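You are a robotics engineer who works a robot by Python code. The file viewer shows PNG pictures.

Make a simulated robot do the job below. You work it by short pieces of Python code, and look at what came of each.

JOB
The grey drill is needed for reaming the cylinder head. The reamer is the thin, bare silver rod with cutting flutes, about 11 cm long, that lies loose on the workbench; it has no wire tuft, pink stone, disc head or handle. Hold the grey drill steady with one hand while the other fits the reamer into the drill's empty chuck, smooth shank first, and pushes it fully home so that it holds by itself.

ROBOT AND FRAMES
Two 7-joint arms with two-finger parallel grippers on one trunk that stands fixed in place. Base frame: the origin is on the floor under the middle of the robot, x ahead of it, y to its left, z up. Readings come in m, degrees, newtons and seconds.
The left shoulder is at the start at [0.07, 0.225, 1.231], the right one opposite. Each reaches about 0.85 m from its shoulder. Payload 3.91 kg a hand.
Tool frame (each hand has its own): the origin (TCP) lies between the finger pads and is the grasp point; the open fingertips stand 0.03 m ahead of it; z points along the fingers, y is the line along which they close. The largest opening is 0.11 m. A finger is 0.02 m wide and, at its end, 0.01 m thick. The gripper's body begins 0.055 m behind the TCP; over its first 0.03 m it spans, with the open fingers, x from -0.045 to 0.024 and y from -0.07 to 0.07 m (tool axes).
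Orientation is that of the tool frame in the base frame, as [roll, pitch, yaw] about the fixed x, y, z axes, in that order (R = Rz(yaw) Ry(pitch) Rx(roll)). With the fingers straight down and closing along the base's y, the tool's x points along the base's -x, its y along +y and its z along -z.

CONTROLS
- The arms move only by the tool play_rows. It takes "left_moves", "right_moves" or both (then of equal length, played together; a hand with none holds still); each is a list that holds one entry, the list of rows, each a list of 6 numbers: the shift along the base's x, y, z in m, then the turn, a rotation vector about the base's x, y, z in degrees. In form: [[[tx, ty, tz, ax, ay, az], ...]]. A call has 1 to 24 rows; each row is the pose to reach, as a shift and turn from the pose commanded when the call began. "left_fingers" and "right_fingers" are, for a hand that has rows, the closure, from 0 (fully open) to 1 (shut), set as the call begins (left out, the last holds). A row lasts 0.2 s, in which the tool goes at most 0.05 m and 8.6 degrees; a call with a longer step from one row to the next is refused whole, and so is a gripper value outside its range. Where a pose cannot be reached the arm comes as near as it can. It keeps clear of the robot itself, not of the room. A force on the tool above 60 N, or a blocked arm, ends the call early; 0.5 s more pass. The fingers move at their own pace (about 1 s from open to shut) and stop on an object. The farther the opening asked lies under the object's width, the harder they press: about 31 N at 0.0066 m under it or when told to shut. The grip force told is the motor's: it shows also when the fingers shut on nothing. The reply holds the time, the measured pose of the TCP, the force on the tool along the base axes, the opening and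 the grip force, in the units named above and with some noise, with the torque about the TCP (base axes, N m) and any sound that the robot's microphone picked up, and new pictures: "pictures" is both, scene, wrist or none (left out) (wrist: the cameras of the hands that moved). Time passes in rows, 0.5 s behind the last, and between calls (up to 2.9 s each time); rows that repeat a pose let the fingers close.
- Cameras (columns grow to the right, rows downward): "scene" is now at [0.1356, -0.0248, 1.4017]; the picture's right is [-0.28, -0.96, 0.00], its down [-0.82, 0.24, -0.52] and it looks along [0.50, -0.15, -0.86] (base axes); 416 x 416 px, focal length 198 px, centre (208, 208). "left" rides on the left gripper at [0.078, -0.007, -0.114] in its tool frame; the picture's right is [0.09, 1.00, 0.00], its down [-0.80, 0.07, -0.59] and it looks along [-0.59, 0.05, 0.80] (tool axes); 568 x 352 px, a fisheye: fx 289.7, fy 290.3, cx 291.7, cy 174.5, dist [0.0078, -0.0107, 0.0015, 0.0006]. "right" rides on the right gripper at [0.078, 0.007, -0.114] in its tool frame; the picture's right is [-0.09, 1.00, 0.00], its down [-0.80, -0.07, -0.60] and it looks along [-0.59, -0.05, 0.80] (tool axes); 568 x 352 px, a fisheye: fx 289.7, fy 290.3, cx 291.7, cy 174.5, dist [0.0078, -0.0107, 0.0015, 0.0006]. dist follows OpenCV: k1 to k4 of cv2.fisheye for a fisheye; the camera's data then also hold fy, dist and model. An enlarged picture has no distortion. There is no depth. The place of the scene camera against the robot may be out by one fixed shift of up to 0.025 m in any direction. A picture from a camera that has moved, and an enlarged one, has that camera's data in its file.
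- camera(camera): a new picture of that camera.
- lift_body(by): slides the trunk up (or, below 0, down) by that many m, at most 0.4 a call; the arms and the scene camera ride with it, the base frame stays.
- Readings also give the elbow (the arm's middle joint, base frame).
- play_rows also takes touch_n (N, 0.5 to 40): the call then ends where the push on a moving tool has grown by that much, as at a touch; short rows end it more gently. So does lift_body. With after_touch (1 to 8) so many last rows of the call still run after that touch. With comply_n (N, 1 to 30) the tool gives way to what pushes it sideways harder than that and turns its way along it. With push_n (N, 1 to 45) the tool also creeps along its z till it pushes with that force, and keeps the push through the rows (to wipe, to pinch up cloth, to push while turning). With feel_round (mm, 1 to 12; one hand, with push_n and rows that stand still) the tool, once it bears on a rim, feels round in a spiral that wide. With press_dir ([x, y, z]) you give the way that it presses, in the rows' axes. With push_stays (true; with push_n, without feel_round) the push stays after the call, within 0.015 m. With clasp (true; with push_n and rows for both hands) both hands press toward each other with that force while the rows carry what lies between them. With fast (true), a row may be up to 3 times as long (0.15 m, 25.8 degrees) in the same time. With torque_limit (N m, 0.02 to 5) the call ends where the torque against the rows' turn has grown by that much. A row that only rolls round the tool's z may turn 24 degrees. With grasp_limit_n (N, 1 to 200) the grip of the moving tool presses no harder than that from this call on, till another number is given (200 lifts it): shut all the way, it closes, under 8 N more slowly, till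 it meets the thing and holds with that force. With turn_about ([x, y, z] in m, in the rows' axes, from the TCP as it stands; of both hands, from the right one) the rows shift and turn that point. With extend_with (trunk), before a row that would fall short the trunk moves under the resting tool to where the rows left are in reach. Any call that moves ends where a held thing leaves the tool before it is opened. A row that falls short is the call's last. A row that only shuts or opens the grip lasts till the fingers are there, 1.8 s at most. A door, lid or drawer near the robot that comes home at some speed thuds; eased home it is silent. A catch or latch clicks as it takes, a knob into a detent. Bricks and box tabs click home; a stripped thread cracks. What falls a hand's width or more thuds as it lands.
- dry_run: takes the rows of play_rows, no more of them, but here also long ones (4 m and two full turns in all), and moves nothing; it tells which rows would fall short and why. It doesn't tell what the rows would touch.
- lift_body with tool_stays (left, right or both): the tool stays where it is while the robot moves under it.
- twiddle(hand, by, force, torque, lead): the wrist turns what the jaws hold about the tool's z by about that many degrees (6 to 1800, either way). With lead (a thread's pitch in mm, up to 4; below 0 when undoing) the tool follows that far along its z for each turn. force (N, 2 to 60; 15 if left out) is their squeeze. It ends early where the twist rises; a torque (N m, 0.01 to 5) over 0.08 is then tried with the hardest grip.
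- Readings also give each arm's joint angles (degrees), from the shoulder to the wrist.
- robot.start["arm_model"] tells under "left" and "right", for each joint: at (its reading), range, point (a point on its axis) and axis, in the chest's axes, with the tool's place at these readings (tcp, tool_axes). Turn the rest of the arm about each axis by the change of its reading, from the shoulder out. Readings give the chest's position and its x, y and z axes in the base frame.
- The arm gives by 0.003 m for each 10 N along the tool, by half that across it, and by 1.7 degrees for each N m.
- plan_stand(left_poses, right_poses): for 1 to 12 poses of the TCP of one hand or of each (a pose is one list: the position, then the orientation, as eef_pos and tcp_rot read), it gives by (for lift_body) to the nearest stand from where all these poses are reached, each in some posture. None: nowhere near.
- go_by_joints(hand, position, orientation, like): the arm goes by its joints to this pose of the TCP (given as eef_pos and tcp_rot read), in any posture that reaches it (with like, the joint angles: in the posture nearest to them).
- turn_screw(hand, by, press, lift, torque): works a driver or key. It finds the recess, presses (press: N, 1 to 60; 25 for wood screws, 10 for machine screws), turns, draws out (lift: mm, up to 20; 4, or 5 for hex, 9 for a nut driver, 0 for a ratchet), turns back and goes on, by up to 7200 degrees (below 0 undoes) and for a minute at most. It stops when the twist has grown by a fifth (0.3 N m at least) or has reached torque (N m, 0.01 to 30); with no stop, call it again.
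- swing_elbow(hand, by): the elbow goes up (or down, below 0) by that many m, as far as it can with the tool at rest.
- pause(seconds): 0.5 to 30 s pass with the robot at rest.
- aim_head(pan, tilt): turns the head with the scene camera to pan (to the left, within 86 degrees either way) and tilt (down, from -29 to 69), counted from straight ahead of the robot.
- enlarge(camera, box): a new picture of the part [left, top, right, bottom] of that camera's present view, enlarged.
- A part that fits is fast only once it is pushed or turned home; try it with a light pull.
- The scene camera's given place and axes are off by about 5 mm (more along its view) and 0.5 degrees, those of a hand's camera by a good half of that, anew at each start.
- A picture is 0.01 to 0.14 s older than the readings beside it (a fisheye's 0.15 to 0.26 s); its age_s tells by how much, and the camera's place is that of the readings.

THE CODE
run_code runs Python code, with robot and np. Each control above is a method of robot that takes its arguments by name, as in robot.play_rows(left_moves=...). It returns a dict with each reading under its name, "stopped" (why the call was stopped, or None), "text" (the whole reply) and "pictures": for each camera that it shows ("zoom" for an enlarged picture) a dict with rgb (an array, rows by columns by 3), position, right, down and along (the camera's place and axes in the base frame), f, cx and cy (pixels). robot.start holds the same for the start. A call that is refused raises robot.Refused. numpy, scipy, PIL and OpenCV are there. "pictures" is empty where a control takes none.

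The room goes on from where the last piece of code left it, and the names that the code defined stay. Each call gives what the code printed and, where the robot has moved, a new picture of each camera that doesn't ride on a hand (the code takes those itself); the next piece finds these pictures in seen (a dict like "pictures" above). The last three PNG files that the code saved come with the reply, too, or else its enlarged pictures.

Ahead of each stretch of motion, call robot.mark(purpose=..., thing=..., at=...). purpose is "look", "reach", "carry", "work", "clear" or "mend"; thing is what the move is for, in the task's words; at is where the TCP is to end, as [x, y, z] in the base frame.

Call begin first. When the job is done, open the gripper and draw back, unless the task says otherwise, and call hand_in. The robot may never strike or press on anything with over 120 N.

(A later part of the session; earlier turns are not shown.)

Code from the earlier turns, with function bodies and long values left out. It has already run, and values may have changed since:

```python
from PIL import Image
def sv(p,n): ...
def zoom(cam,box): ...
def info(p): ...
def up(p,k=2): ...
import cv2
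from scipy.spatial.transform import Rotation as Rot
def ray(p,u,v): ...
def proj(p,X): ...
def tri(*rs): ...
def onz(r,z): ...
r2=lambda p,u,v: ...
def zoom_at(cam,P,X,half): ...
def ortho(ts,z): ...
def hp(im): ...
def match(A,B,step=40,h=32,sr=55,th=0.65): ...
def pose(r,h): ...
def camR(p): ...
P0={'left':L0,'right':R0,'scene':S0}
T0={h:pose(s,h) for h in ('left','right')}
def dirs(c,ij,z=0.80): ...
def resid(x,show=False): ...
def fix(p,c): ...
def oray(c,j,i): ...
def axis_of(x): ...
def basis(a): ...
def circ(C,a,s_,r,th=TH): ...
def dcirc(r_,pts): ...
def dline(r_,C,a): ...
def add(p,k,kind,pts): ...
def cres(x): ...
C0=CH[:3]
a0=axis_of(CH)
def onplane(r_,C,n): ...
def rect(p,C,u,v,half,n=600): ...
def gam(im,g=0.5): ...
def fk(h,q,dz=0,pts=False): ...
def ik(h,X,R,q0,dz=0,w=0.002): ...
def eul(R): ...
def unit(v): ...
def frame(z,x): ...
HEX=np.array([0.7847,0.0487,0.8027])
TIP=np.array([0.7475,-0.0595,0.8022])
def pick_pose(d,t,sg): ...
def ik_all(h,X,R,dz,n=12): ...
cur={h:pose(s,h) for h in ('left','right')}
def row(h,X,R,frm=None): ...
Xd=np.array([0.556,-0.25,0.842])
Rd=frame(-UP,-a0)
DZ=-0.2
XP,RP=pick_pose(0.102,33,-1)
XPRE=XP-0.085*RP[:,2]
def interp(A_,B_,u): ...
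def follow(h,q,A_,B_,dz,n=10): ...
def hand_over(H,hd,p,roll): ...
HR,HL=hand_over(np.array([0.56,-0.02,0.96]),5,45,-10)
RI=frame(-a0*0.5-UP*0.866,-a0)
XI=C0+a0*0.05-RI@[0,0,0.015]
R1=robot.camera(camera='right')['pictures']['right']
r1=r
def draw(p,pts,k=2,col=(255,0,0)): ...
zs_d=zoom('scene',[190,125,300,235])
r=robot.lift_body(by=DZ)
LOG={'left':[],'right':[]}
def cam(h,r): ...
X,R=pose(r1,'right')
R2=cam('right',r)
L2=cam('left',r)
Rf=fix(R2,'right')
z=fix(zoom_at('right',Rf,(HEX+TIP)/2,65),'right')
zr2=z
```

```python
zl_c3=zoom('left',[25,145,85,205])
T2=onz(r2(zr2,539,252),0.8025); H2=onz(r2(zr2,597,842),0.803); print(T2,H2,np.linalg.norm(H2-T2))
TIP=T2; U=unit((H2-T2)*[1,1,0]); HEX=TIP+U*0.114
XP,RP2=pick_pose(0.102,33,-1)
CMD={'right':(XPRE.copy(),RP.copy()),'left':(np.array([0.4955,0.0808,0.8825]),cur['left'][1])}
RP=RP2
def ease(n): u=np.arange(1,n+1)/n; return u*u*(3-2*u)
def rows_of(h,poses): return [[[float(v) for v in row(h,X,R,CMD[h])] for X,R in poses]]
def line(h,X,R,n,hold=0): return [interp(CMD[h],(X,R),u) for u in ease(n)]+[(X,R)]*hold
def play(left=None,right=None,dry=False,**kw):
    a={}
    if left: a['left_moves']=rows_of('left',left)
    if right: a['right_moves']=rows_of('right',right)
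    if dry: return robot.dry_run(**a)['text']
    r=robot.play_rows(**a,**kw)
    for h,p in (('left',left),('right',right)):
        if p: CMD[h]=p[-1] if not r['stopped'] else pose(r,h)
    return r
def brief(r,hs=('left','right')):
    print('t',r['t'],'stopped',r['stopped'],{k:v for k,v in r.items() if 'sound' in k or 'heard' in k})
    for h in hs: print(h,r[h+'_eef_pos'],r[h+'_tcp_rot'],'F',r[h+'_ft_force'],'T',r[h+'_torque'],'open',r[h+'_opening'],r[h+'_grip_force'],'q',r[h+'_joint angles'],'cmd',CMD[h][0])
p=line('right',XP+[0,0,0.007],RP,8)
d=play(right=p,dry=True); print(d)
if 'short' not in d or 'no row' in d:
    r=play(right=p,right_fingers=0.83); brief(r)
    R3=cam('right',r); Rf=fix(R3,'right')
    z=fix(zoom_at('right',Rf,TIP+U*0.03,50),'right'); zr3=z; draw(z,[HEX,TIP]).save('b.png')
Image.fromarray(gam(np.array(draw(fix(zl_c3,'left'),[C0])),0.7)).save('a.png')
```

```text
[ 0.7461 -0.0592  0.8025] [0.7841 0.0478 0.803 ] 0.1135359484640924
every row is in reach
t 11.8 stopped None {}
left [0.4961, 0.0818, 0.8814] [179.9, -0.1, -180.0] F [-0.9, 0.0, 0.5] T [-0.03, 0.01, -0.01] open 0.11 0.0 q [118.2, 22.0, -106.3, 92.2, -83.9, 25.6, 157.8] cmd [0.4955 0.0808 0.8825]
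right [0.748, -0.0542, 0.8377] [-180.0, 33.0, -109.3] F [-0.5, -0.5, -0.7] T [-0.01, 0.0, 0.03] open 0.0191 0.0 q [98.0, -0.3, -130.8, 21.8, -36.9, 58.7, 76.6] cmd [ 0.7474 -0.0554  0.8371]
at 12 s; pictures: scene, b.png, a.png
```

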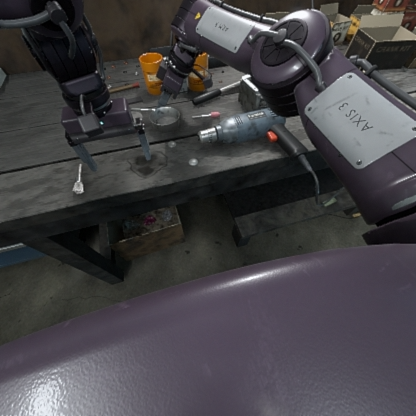

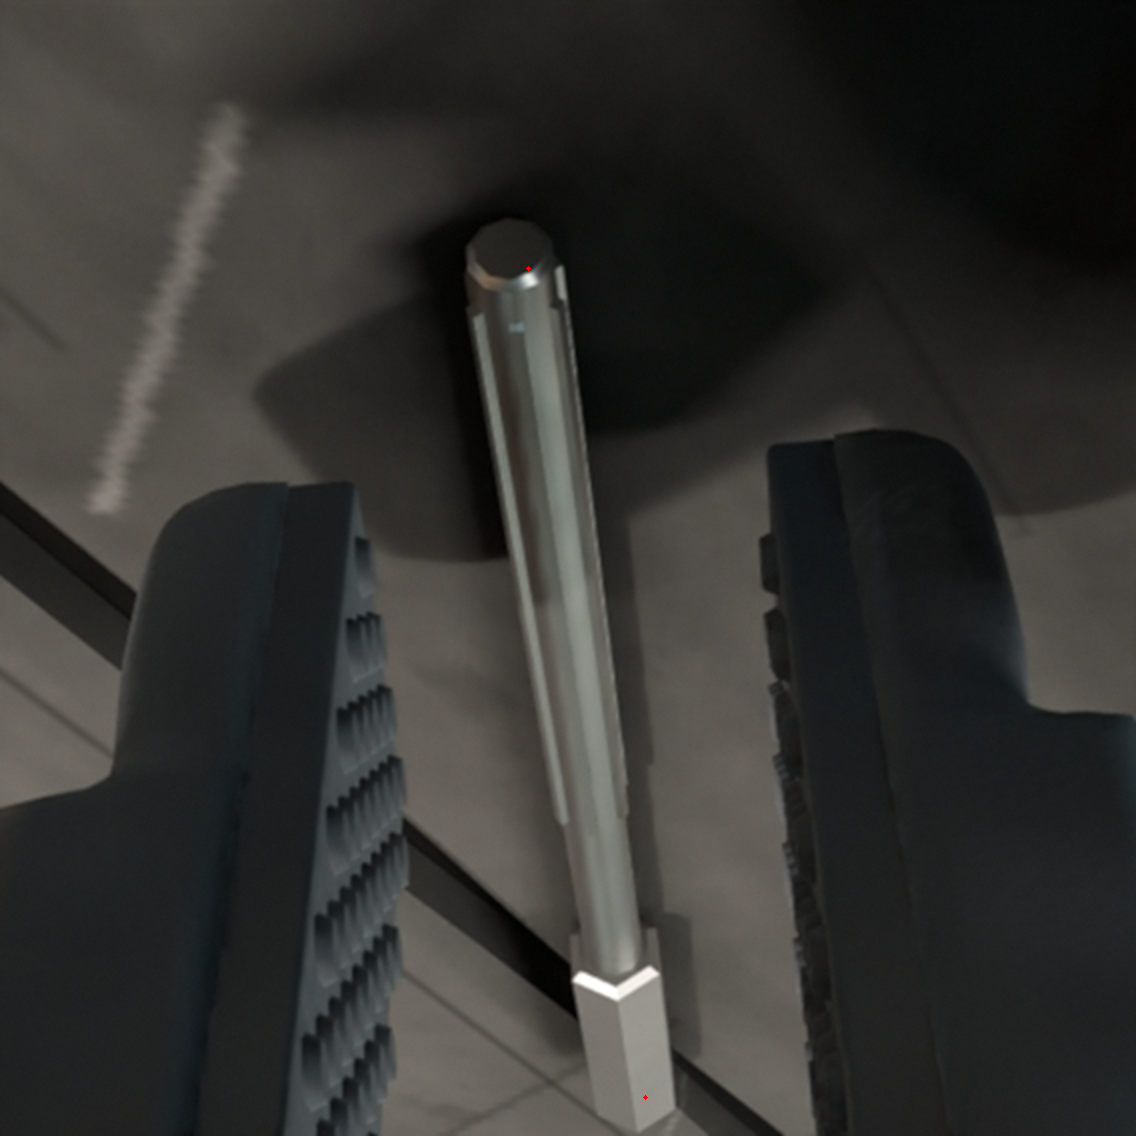

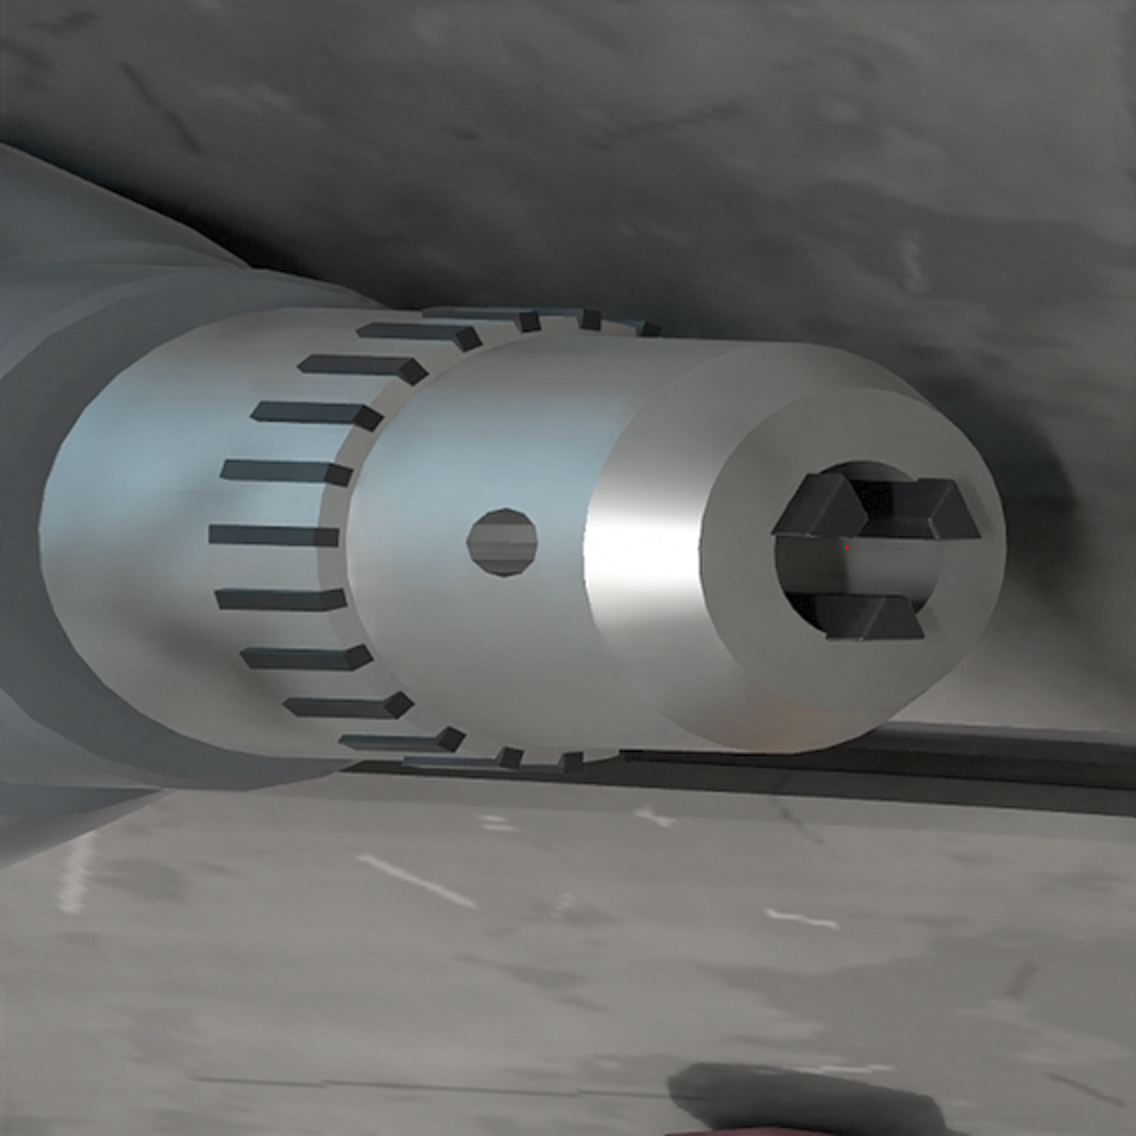

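```python
X0=CMD['right'][0]
p=[(X0+[0,0,-d/1000],RP) for d in (2,4,5,5.8,6.5,7.1,7.7,8.3,8.9,9.5,10.1,10.7)]
r=play(right=p,touch_n=2.5); print(r['text'])
R4=cam('right',r); Rf=fix(R4,'right')
z=fix(zoom('right',[238,80,338,180]),'right'); zr4=z; Image.fromarray(gam(np.array(draw(z,[HEX,TIP])),0.7)).save('b.png')
```

```text
t: 13.9
left_eef_pos: [0.4962, 0.0817, 0.8812]
left_tcp_rot: [179.9, -0.1, -180.0]
left_ft_force: [-0.1, 0.2, 0.9]
left_torque: [-0.01, 0.02, 0.01]
left_opening: 0.11
left_grip_force: 0.1
left_joint angles: [118.2, 21.9, -106.3, 92.2, -83.9, 25.6, 157.8]
left_elbow: [0.3225, 0.3186, 1.1594]
right_eef_pos: [0.7478, -0.0555, 0.8312]
right_tcp_rot: [-180.0, 33.0, -109.3]
right_ft_force: [-0.3, -0.6, 1.0]
right_torque: [0.03, -0.01, 0.02]
right_opening: 0.0191
right_grip_force: 0.4
right_joint angles: [97.2, -0.6, -131.0, 21.2, -36.3, 58.6, 76.8]
right_elbow: [0.368, -0.2101, 1.0557]
right joints allow a turn about the tool's z of: [100.0, -270.0]
trunk travel left (down, up): [-0.525, 0.415]
chest position: [0.0063, -0.0011, 1.0314]
chest axes: [[1.0, -0.0001, -0.0052], [0.0001, 1.0, -0.0001], [0.0052, 0.0001, 1.0]]
head pan, tilt: [-16.5, 58.6]
stopped in row 8 (right hand): the force on the tool changed by as much as was asked; the commanded pose now lies on the row's line, as far along as the tool got
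at 14 s; pictures: scene, b.png
```

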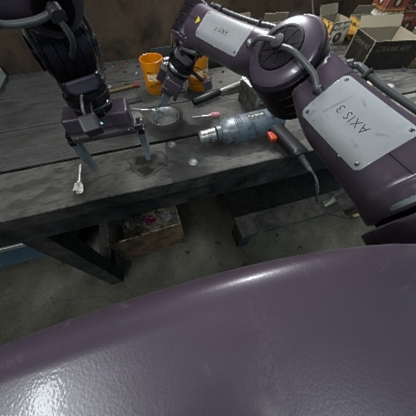

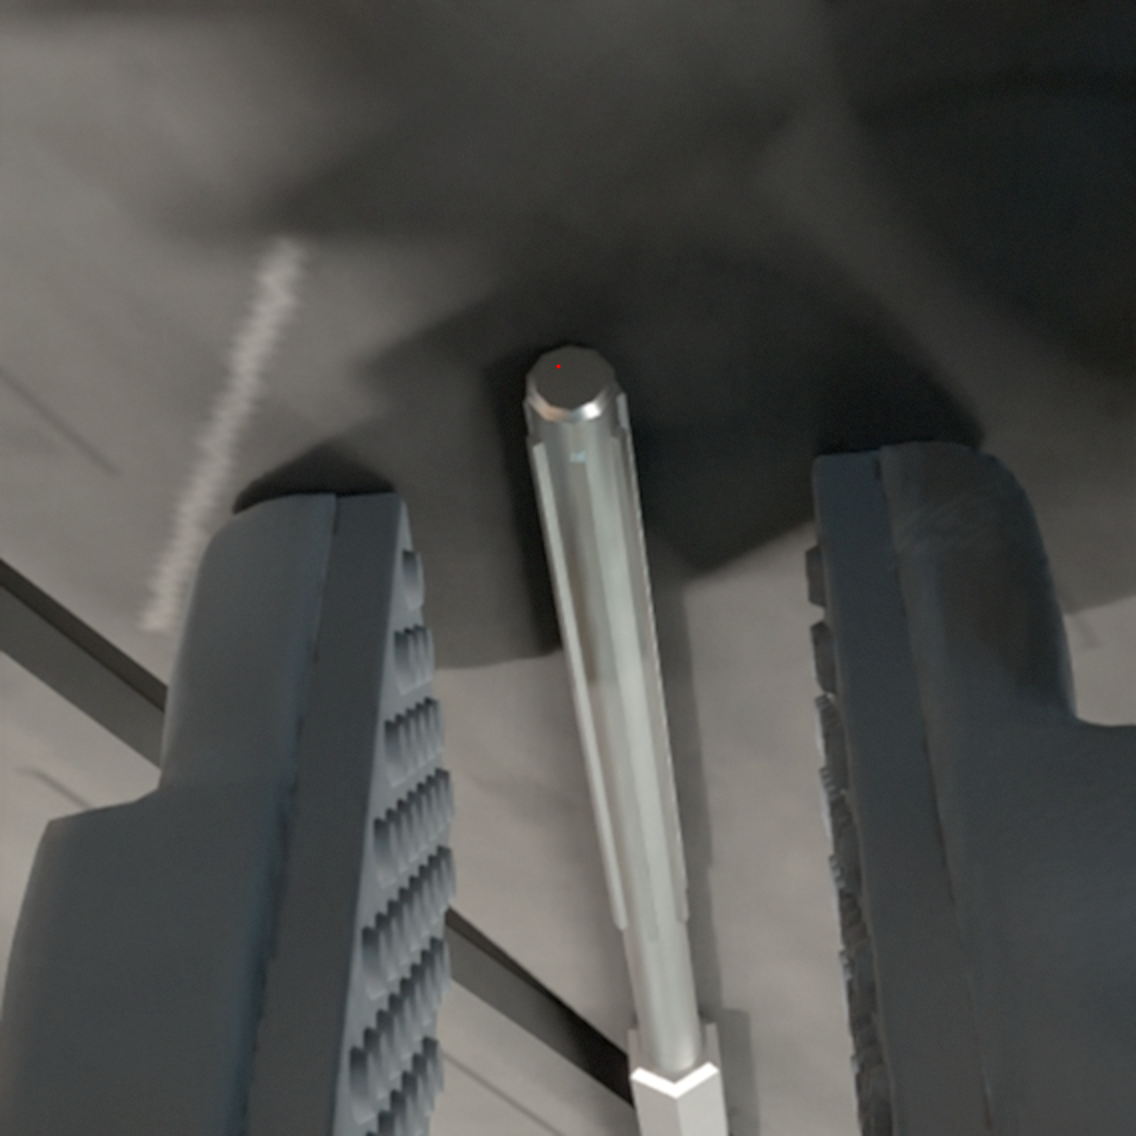

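```python
CMD['right']=(np.array([X0[0],X0[1],0.8305]),RP)
r=play(right=[CMD['right']],right_fingers=1.0); brief(r,['right'])
z=fix(zoom('right',[238,80,338,180]),'right'); zr5=z; Image.fromarray(gam(np.array(draw(z,[HEX,TIP])),0.7)).save('b.png')
```

```text
t 14.7 stopped None {}
right [0.748, -0.0556, 0.8316] [179.8, 32.9, -109.8] F [0.5, -0.4, 0.2] T [0.03, -0.01, 0.0] open 0.0038 31.5 q [97.4, -0.4, -130.6, 21.6, -36.8, 58.1, 76.8] cmd [ 0.7474 -0.0554  0.8305]
at 15 s; pictures: scene, b.png
```

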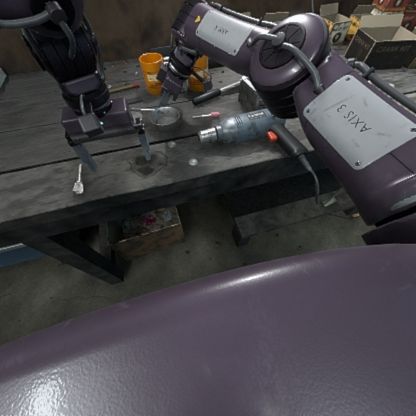

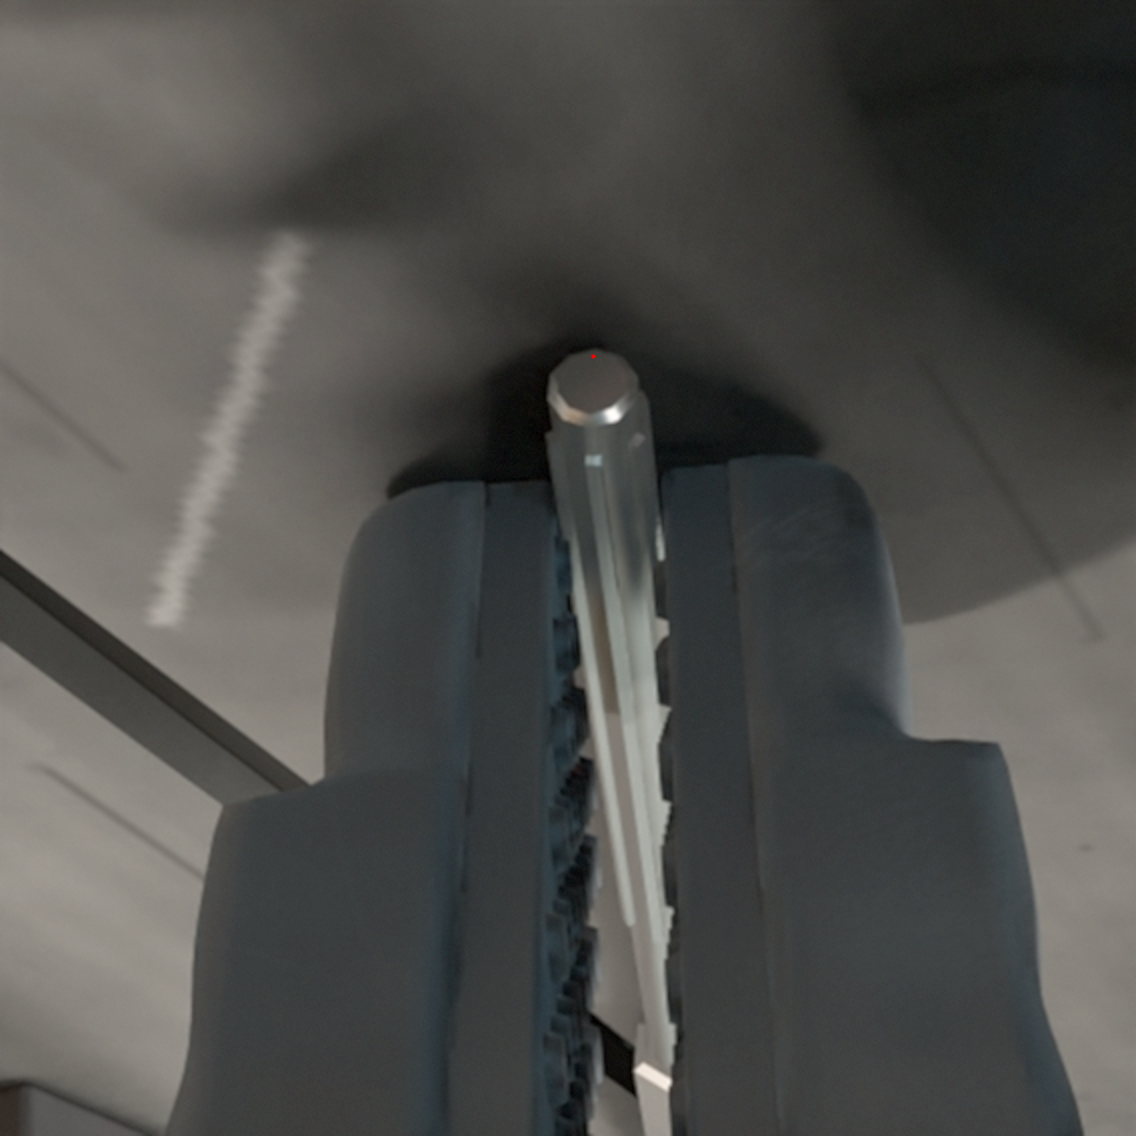

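```python
robot.mark(purpose='carry',thing='reamer',at=[float(v) for v in HR[0]])
X0=CMD['right'][0]
p=[(X0+[0,0,0.065*u]+np.array([-0.03,-0.012,0])*u**1.5,RP) for u in ease(10)]
print(play(right=p,dry=True))
r=play(right=p); brief(r,['right'])
z=fix(zoom('right',[238,80,358,200]),'right'); zr6=z; Image.fromarray(gam(np.array(up(z)),0.7)).save('b.png')
S=fix(robot.camera(camera='scene')['pictures']['scene'],'scene')
z=fix(zoom_at('scene',S,TIP+U*0.05+[-0.03,-0.012,0.065],30),'scene'); zs6=z; up(z).save('a.png')
```

```text
every row is in reach
t 17.7 stopped None {}
right [0.716, -0.0672, 0.8964] [179.8, 33.0, -109.7] F [0.0, -0.5, 0.0] T [0.01, 0.01, -0.01] open 0.0038 30.9 q [108.4, 10.4, -120.9, 41.3, -48.3, 49.6, 72.2] cmd [ 0.7174 -0.0674  0.8955]
at 18 s; pictures: scene, b.png, a.png
```

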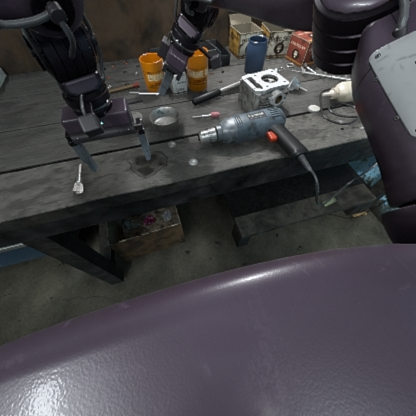

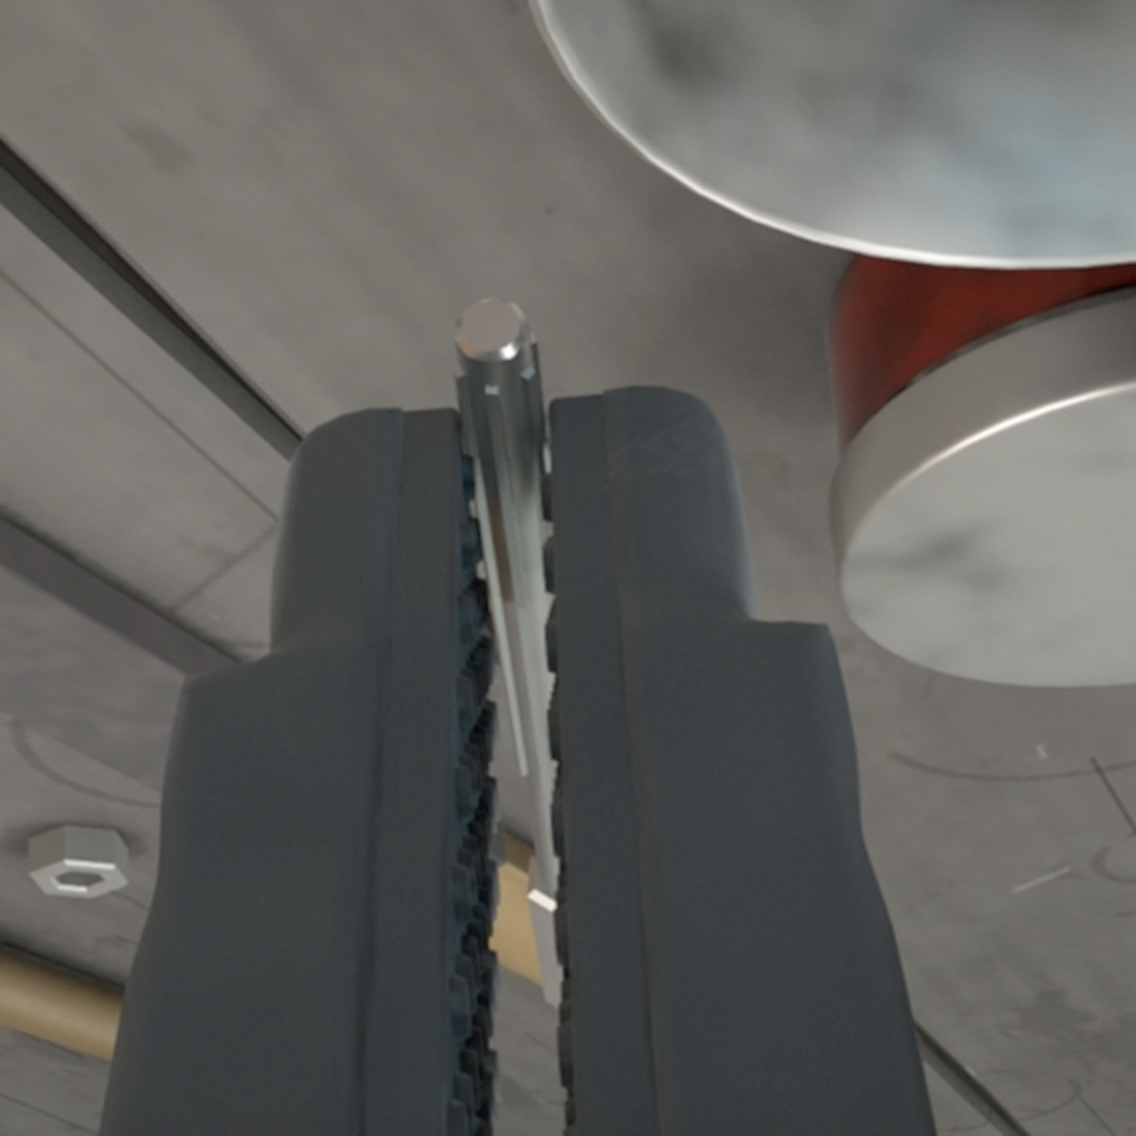

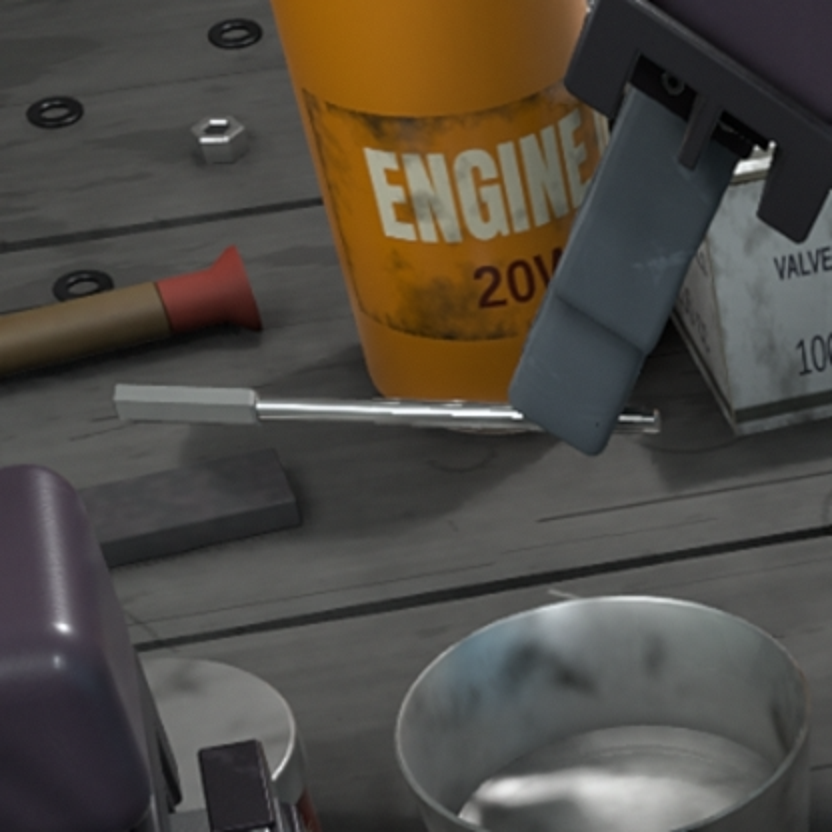

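```python
# camera in tool frame, from the fingertip calibration
CT={}
for h in T0:
    q=fix(P0[h],h); CT[h]=(T0[h][1].T@(q['position']-T0[h][0]),T0[h][1].T@camR(q))
def intool(p,h):
    q=dict(p); q['position']=CT[h][0]; R=CT[h][1]; q['right'],q['down'],q['along']=R[:,0],R[:,1],R[:,2]; return q
def at_pose(p,h,X,R):
    q=dict(p); q['position']=X+R@CT[h][0]; Q=R@CT[h][1]; q['right'],q['down'],q['along']=Q[:,0],Q[:,1],Q[:,2]; return q
X,R=pose(r,'right'); X=(X+CMD['right'][0]+[0,0,0.0006])/2
Z6=at_pose(zr6,'right',X,R)
tp=tri(r2(Z6,491,326),r2(zs6,658,421)); hs=tri(r2(Z6,560,880),r2(zs6,254,406)); print(tp,hs,np.linalg.norm(tp[0]-hs[0]))
tpT=R.T@(tp[0]-X); hsT=R.T@(hs[0]-X); print(tpT,hsT,unit(hsT-tpT))
print(r2(intool(zr5,'right'),594,382)[1],r2(intool(zr6,'right'),491,326)[1],r2(intool(zr5,'right'),637,1068)[1],r2(intool(zr6,'right'),531,894)[1])
def two(HR,HL,n=22):
    pre=(HL[0]-0.06*HL[1][:,2],HL[1])
    return line('left',*pre,n),line('right',*HR,n)
def ang(A_,B_): return np.degrees(Rot.from_matrix(A_@B_.T).magnitude())
for hd,pp,ro in ((5,45,-10),(20,45,0),(20,45,-15),(0,30,-15),(15,30,-10),(30,60,0),(0,60,-15),(20,20,-10)):
    HR,HL=hand_over(np.array([0.58,-0.02,0.95]),hd,pp,ro)
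    l,rr=two(HR,HL)
    print(hd,pp,ro,round(ang(HR[1],RP)),round(ang(HR[1],Rd)),round(ang(HL[1],CMD['left'][1])),round(ang(HL[1],RI)),play(left=l+[HL],right=rr+[HR],dry=True))
```

```text
(array([ 0.7148, -0.0718,  0.8691]), [np.float64(0.1), np.float64(0.1)]) (array([0.7445, 0.0086, 0.8694]), [np.float64(0.3), np.float64(0.3)]) 0.08577850002498684
[0.0189 0.0002 0.0201] [-0.0532 -0.0008  0.0665] [-0.8408 -0.0122  0.5412]
[-0.4061 -0.0382  0.913 ] [-0.4064 -0.0389  0.9128] [-0.5917 -0.0425  0.805 ] [-0.5918 -0.0415  0.805 ]
5 45 -10 125 148 121 157 right hand would fall short: row 20, 21, 22, 23 (row 20: joint 5, 7 at its end (1 is at the shoulder); short by 0.007 m and 5.0 degrees; another posture of the arm reaches the last pose; with extend_with the robot looks for a place from which the rows are in reach)
20 45 0 123 144 114 161 every row is in reach
20 45 -15 111 131 109 170 every row is in reach
0 30 -15 115 143 133 147 every row is in reach
15 30 -10 109 134 125 153 every row is in reach
30 60 0 126 142 97 178 every row is in reach
0 60 -15 135 155 112 168 right hand would fall short: row 18, 19, 20, 21, 22, 23 (row 18: joint 5, 7 at its end (1 is at the shoulder); short by 0.007 m and 5.0 degrees; another posture of the arm reaches the last pose; with extend_with the robot looks for a place from which the rows are in reach)
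20 20 -10 101 127 129 149 every row is in reach
at 18 s; pictures: scene
```

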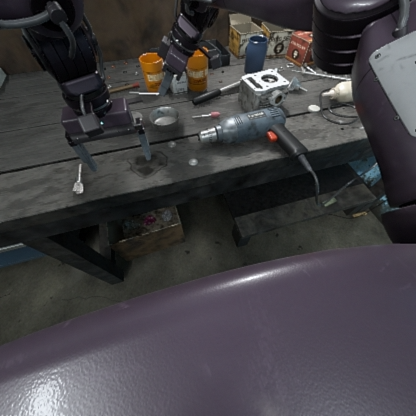

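```python
from scipy.spatial import cKDTree
ROD_R=(np.array([0.0186,0,0.0205]),unit([-0.8408,-0.008,0.5412]))  # flute tip, direction to shank (right tool frame)
LEN=0.115
def box(lo,hi,st):
    g=[np.linspace(a,b,max(2,int((b-a)/st)+1)) for a,b in zip(lo,hi)]; return np.stack(np.meshgrid(*g),-1).reshape(-1,3)
def parts(op):
    f=[]
    for sg in (1,-1):
        f.append(box([-0.0105,op/2,0.008],[0.0105,op/2+0.011,0.03],0.0015)*[1,sg,1]); f.append(box([-0.012,op/2,-0.055],[0.012,op/2+0.016,0.008],0.002)*[1,sg,1])
    b=[box([-0.045,-0.06,-0.125],[0.03,0.06,-0.055],0.006),box([0.055,-0.035,-0.16],[0.115,0.035,-0.095],0.006),box([-0.045,-0.045,-0.22],[0.045,0.045,-0.125],0.01)]
    return np.vstack(f),np.vstack(b)
def clear(PR,PL,opR,opL):
    a=[x@PR[1].T+PR[0] for x in parts(opR)]; b=[x@PL[1].T+PL[0] for x in parts(opL)]
    return [round(1000*cKDTree(x).query(y)[0].min(),1) for x in a for y in b],round(min(x[:,2].min() for x in a),3),round(min(x[:,2].min() for x in b),3)
ZL=0.014
def hand_over(H,hd,p,rR,rL,dL=0.068):
    Q=Rot.from_euler('xyz',[rR,p,hd],degrees=True).as_matrix(); r=Q[:,0]; w=Q[:,1]
    t=np.radians(32.8); RR=frame(np.sin(t)*r+np.cos(t)*w,-r); XR=H-RR@ROD_R[0]
    r=RR@ROD_R[1]; w=Rot.from_euler('xyz',[rL,p,hd],degrees=True).as_matrix()[:,1]; w=unit(w-r*(w@r))
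    t=np.radians(30); RL=frame(np.sin(t)*r-np.cos(t)*w,r); XL=H+(LEN-dL)*r-RL@[0,0,ZL]
    return (XR,RR),(XL,RL)
HP=np.array([0.575,-0.02,0.955])
HR,HL=hand_over(HP,15,25,-27,3)
print(HR[0],HR[1][:,2],HL[0],HL[1][:,2]); print(round(ang(HR[1],RP)),round(ang(HR[1],Rd)),round(ang(HL[1],CMD['left'][1])),round(ang(HL[1],RI)))
print(clear(HR,HL,0.004,0.025),clear(HR,HL,0.004,0.004),clear(HR,HL,0.025,0.004),clear(HR,HL,0.06,0.004))
l,rr=two(HR,HL,24)
for k in range(0,24,3): print(k,clear(rr[k],l[k],0.004,0.11 if k<5 else 0.025))
print(play(left=l[1::2]+[HL],right=rr[1::2]+[HR],dry=True))
backR=(HR[0]-0.05*HR[1][:,2],HR[1])
print(play(left=[l[-1],HL,HL,HL,HL,interp(HL,(XI+a0*0.04,RI),0.5),(XI+a0*0.04,RI),(XI-a0*0.015,RI)],right=[HR,HR,backR,(Xd+[0,0,0.08],Rd)]+[(Xd,Rd)]*4,dry=True))
```

```text
[ 0.5903 -0.0411  0.9643] [ 0.1246  0.8088 -0.5748] [0.6071 0.001  0.9384] [ 0.6388 -0.7263 -0.2538]
94 119 132 142
([np.float64(3.4), np.float64(43.1), np.float64(76.7), np.float64(65.3)], np.float64(0.935), np.float64(0.888)) ([np.float64(3.3), np.float64(43.1), np.float64(81.0), np.float64(65.3)], np.float64(0.935), np.float64(0.888)) ([np.float64(2.4), np.float64(38.6), np.float64(81.0), np.float64(65.3)], np.float64(0.927), np.float64(0.888)) ([np.float64(10.1), np.float64(30.9), np.float64(81.0), np.float64(65.3)], np.float64(0.913), np.float64(0.888))
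0 ([np.float64(205.1), np.float64(180.6), np.float64(165.1), np.float64(137.4)], np.float64(0.865), np.float64(0.853))
3 ([np.float64(196.2), np.float64(178.0), np.float64(165.3), np.float64(139.5)], np.float64(0.869), np.float64(0.855))
6 ([np.float64(182.6), np.float64(173.0), np.float64(171.5), np.float64(133.5)], np.float64(0.877), np.float64(0.863))
9 ([np.float64(144.2), np.float64(165.5), np.float64(153.6), np.float64(130.3)], np.float64(0.888), np.float64(0.873))
12 ([np.float64(101.3), np.float64(148.4), np.float64(139.2), np.float64(125.7)], np.float64(0.901), np.float64(0.885))
15 ([np.float64(63.8), np.float64(131.1), np.float64(120.6), np.float64(117.8)], np.float64(0.915), np.float64(0.895))
18 ([np.float64(38.4), np.float64(117.1), np.float64(107.5), np.float64(112.0)], np.float64(0.928), np.float64(0.897))
21 ([np.float64(25.9), np.float64(105.5), np.float64(99.8), np.float64(111.0)], np.float64(0.934), np.float64(0.903))
every row is in reach
left hand would fall short: row 6, 7, 8 (row 6: joint 5, 7 at its end (1 is at the shoulder); short by 0.025 m and 128.0 degrees; another posture of the arm reaches the last pose; with extend_with the robot looks for a place from which the rows are in reach)
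at 18 s; pictures: scene
```

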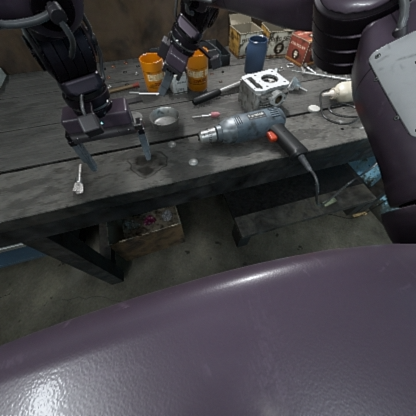

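```python
def rows_of(h,poses):
    out=[];prev=np.zeros(3)
    for X,R in poses:
        rw=np.array(row(h,X,R,CMD[h])); v=rw[3:]; n=np.linalg.norm(v)
        if n>1:
            alt=v-360*v/n
            if np.linalg.norm(alt-prev)<np.linalg.norm(v-prev): v=alt
        prev=v; out.append([float(a) for a in np.r_[rw[:3],v]])
    return [out]
HR,HL=hand_over(HP,15,25,-27,3,0.064)
print(clear(HR,HL,0.004,0.025),clear(HR,HL,0.025,0.004))
l,rr=two(HR,HL,24)
pl=l[3::4]+[HL]+[interp(HL,(XI+a0*0.04,RI),u) for u in np.linspace(0.1,1,10)]+[(XI-a0*0.015,RI)]
print(play(left=pl,dry=True))
q=follow('left',np.array(r['left_joint angles']),CMD['left'],HL,DZ); q=follow('left',q,HL,(XI,RI),DZ)
print(max(ang(l[i][1],l[i+1][1]) for i in range(23)))
```

```text
([np.float64(6.7), np.float64(41.2), np.float64(78.8), np.float64(66.9)], np.float64(0.935), np.float64(0.886)) ([np.float64(5.7), np.float64(36.5), np.float64(83.2), np.float64(66.9)], np.float64(0.927), np.float64(0.886))
every row is in reach
left [ 117.   40. -130.  106.    9.  -10.   38.] elbow [0.2908 0.4049 1.1259] turn 131.5152312613219
left [ 129.    3. -147.   86.    2.   38.  -69.] elbow [0.3134 0.2288 1.2055] turn 142.20656401106152
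8.20067486597652
at 18 s; pictures: scene
```

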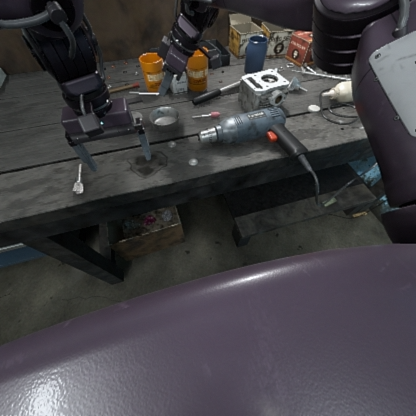

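```python
pre=(HL[0]-0.045*HL[1][:,2],HL[1])
l=line('left',*pre,24); rr=line('right',*HR,24)
rod=ROD_R[0]+np.outer(np.linspace(0,LEN,40),ROD_R[1]); LP=np.vstack(parts(0.025))
c=[cKDTree(LP@l[k][1].T+l[k][0]).query(rod@rr[k][1].T+rr[k][0])[0].min() for k in range(24)]; print(np.round(c,3), min((rod@a[1].T+a[0])[:,2].min() for a in rr))
assert min(c)>0.015
print(play(left=l,right=rr,dry=True))
robot.mark(purpose='carry',thing='reamer',at=[float(v) for v in HR[0]])
r=play(left=l,right=rr,left_fingers=0.8); brief(r)
L5=cam('left',r); R5=cam('right',r)
rodw=lambda X,R,ds: np.array([X+R@(ROD_R[0]+ROD_R[1]*d) for d in ds])
W=rodw(*CMD['right'],[0,0.051,0.0855,LEN])
Lf=at_pose(L5,'left',*CMD['left']); zl7=zoom_at('left',Lf,W[1]+0.02*(W[3]-W[0])/LEN,90); draw(at_pose(zl7,'left',*CMD['left']),W).save('a.png')
S=fix(robot.camera(camera='scene')['pictures']['scene'],'scene'); zs7=fix(zoom_at('scene',S,W[1],35),'scene'); draw(zs7,W).save('b.png')
zr7=zoom('right',[238,80,358,200]); draw(at_pose(zr7,'right',*CMD['right']),W).save('c.png')
```

```text
[0.208 0.207 0.205 0.202 0.199 0.195 0.191 0.179 0.164 0.15  0.134 0.119
 0.104 0.09  0.076 0.064 0.053 0.044 0.037 0.032 0.028 0.025 0.024 0.023] 0.8685223918255893
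every row is in reach
t 23.5 stopped None {}
left [0.5806, 0.0354, 0.9475] [105.9, 20.4, 47.3] F [-0.9, 0.2, -1.1] T [-0.03, 0.05, -0.02] open 0.0218 0.2 q [114.6, 52.5, -122.5, 115.5, 1.0, -9.0, 31.6] cmd [0.5819 0.0346 0.9481]
right [0.5894, -0.0412, 0.9648] [125.3, -7.6, 165.6] F [1.1, 0.3, 0.1] T [-0.04, 0.02, -0.02] open 0.0038 31.4 q [88.4, 39.8, -68.6, 83.4, -62.8, 27.1, 162.6] cmd [ 0.5903 -0.0411  0.9643]
at 23 s; pictures: scene, a.png, b.png, c.png
```

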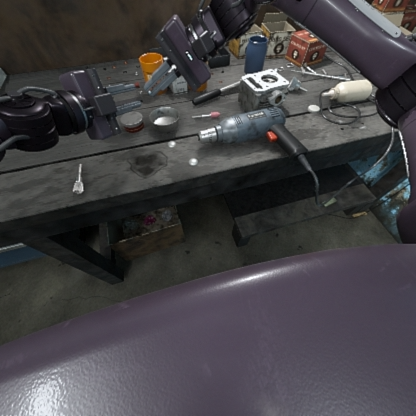

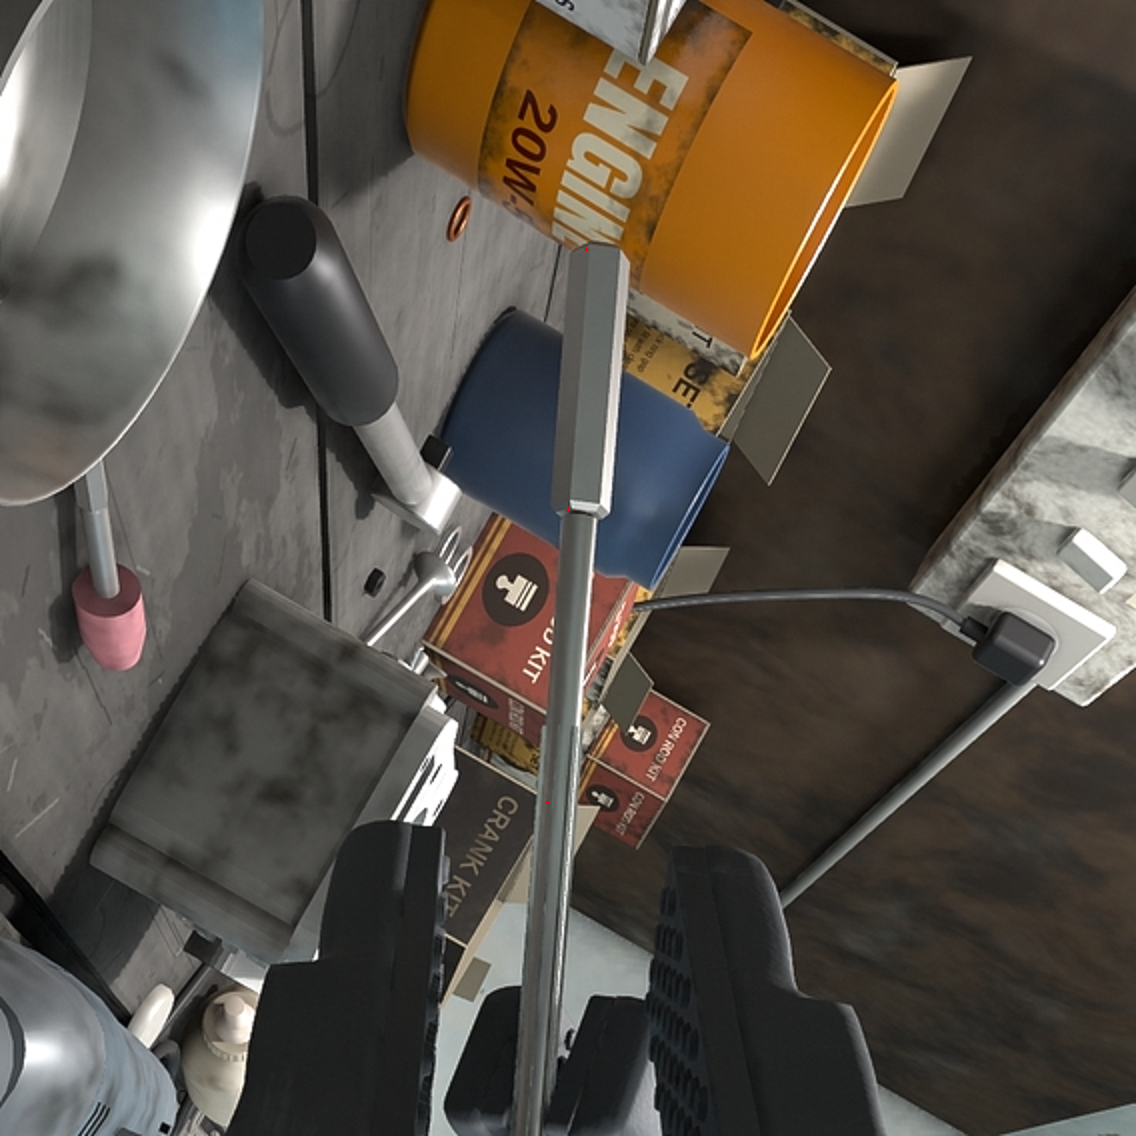

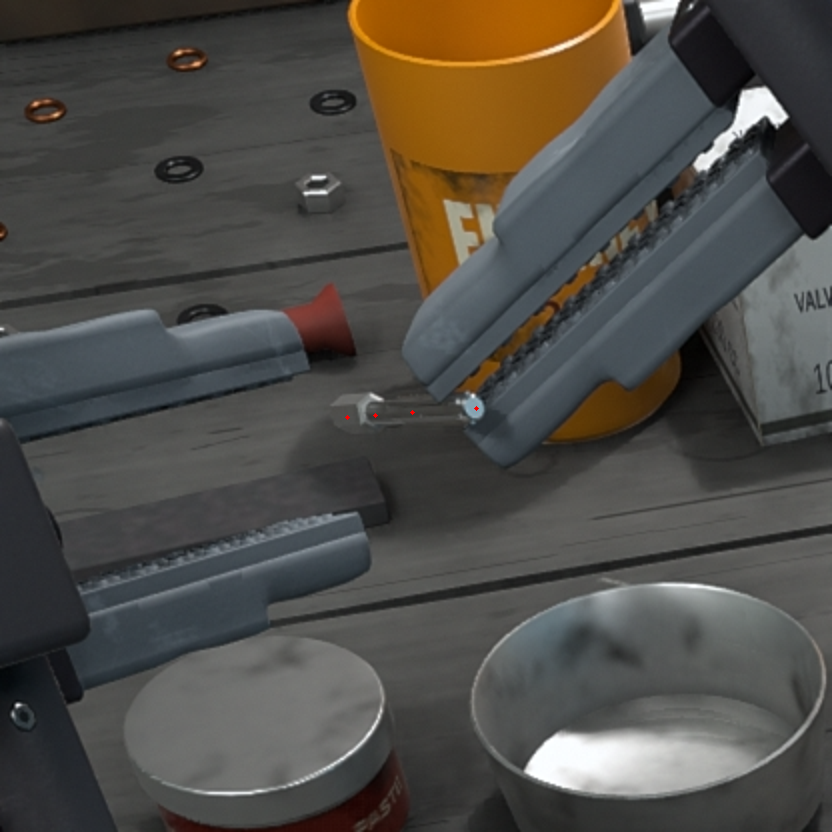

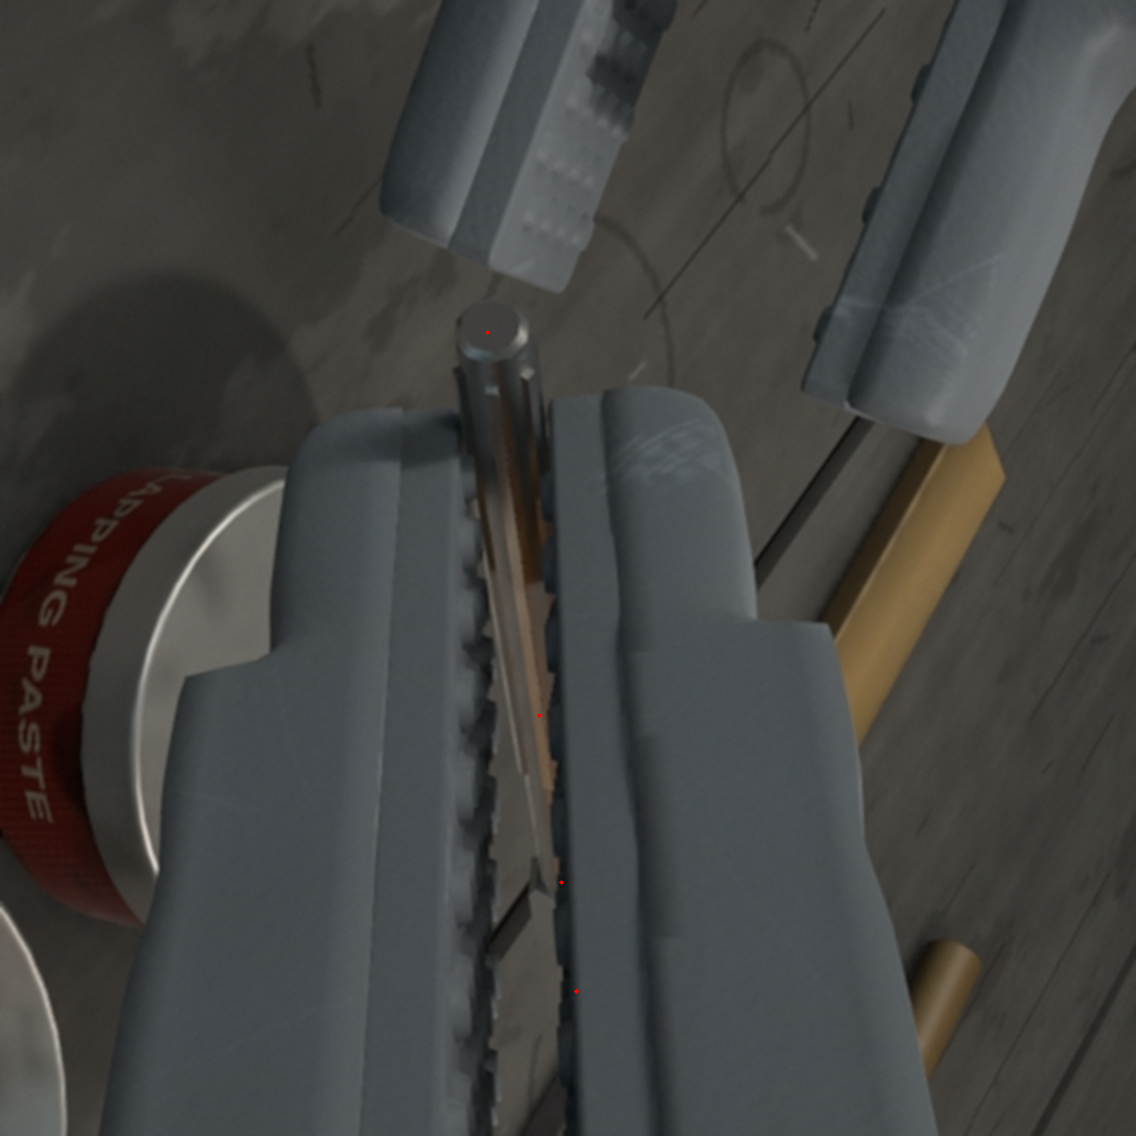

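```python
XL,RL=CMD['left']; Zt=intool(zl7,'left')
Wt=(W-XL)@RL; dT=unit(Wt[3]-Wt[0]); nT=np.cross(dT,[0,1,0])
pts=np.array([onplane(r2(Zt,*uv),Wt[0],nT) for uv in ((599,250),(581,505),(554,802),(530,1100))]); print(Wt,pts)
sd=(pts-Wt[1])@dT; k,b=np.polyfit(sd,pts[:,1],1); print('slope deg',np.degrees(k),'off',b)
Q=Rot.from_rotvec(RL@np.cross(dT,[0,1,0])*k).as_matrix()
RL2=Q@RL; XL2=W[1]+RL[:,1]*b-RL2@[0,0,ZL]
robot.mark(purpose='reach',thing='reamer',at=[float(v) for v in XL2])
r=play(left=line('left',XL2,RL2,7)); brief(r)
L6=cam('left',r)
zl8=zoom('left',[200,10,400,210]); draw(at_pose(zl8,'left',*CMD['left']),W).save('a.png')
zs8=fix(zoom_at('scene',S,W[1],25),'scene'); draw(zs8,W).save('b.png')
zr8=zoom('right',[238,80,358,200]); up(zr8).save('c.png')
```

```text
[[-0.0442  0.      0.0335]
 [ 0.      0.      0.059 ]
 [ 0.0299  0.      0.0763]
 [ 0.0554  0.      0.091 ]] [[ 0.0555  0.0016  0.091 ]
 [ 0.0304  0.0016  0.0766]
 [ 0.      0.0008  0.059 ]
 [-0.0317  0.0004  0.0407]]
slope deg 0.7263074154332466 off 0.0009041801070794268
t 25.3 stopped None {}
left [0.6098, 0.0019, 0.9366] [105.2, 19.9, 46.8] F [-1.5, -0.5, 0.1] T [0.05, 0.02, 0.02] open 0.0218 0.1 q [109.8, 44.2, -120.2, 107.8, 3.4, -10.2, 32.0] cmd [0.611  0.0019 0.9374]
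right [0.5894, -0.0413, 0.9648] [125.3, -7.6, 165.6] F [0.1, -1.1, -0.3] T [-0.02, 0.01, 0.01] open 0.0038 30.7 q [88.4, 39.8, -68.5, 83.5, -62.8, 27.1, 162.7] cmd [ 0.5903 -0.0411  0.9643]
at 25 s; pictures: scene, a.png, b.png, c.png
```

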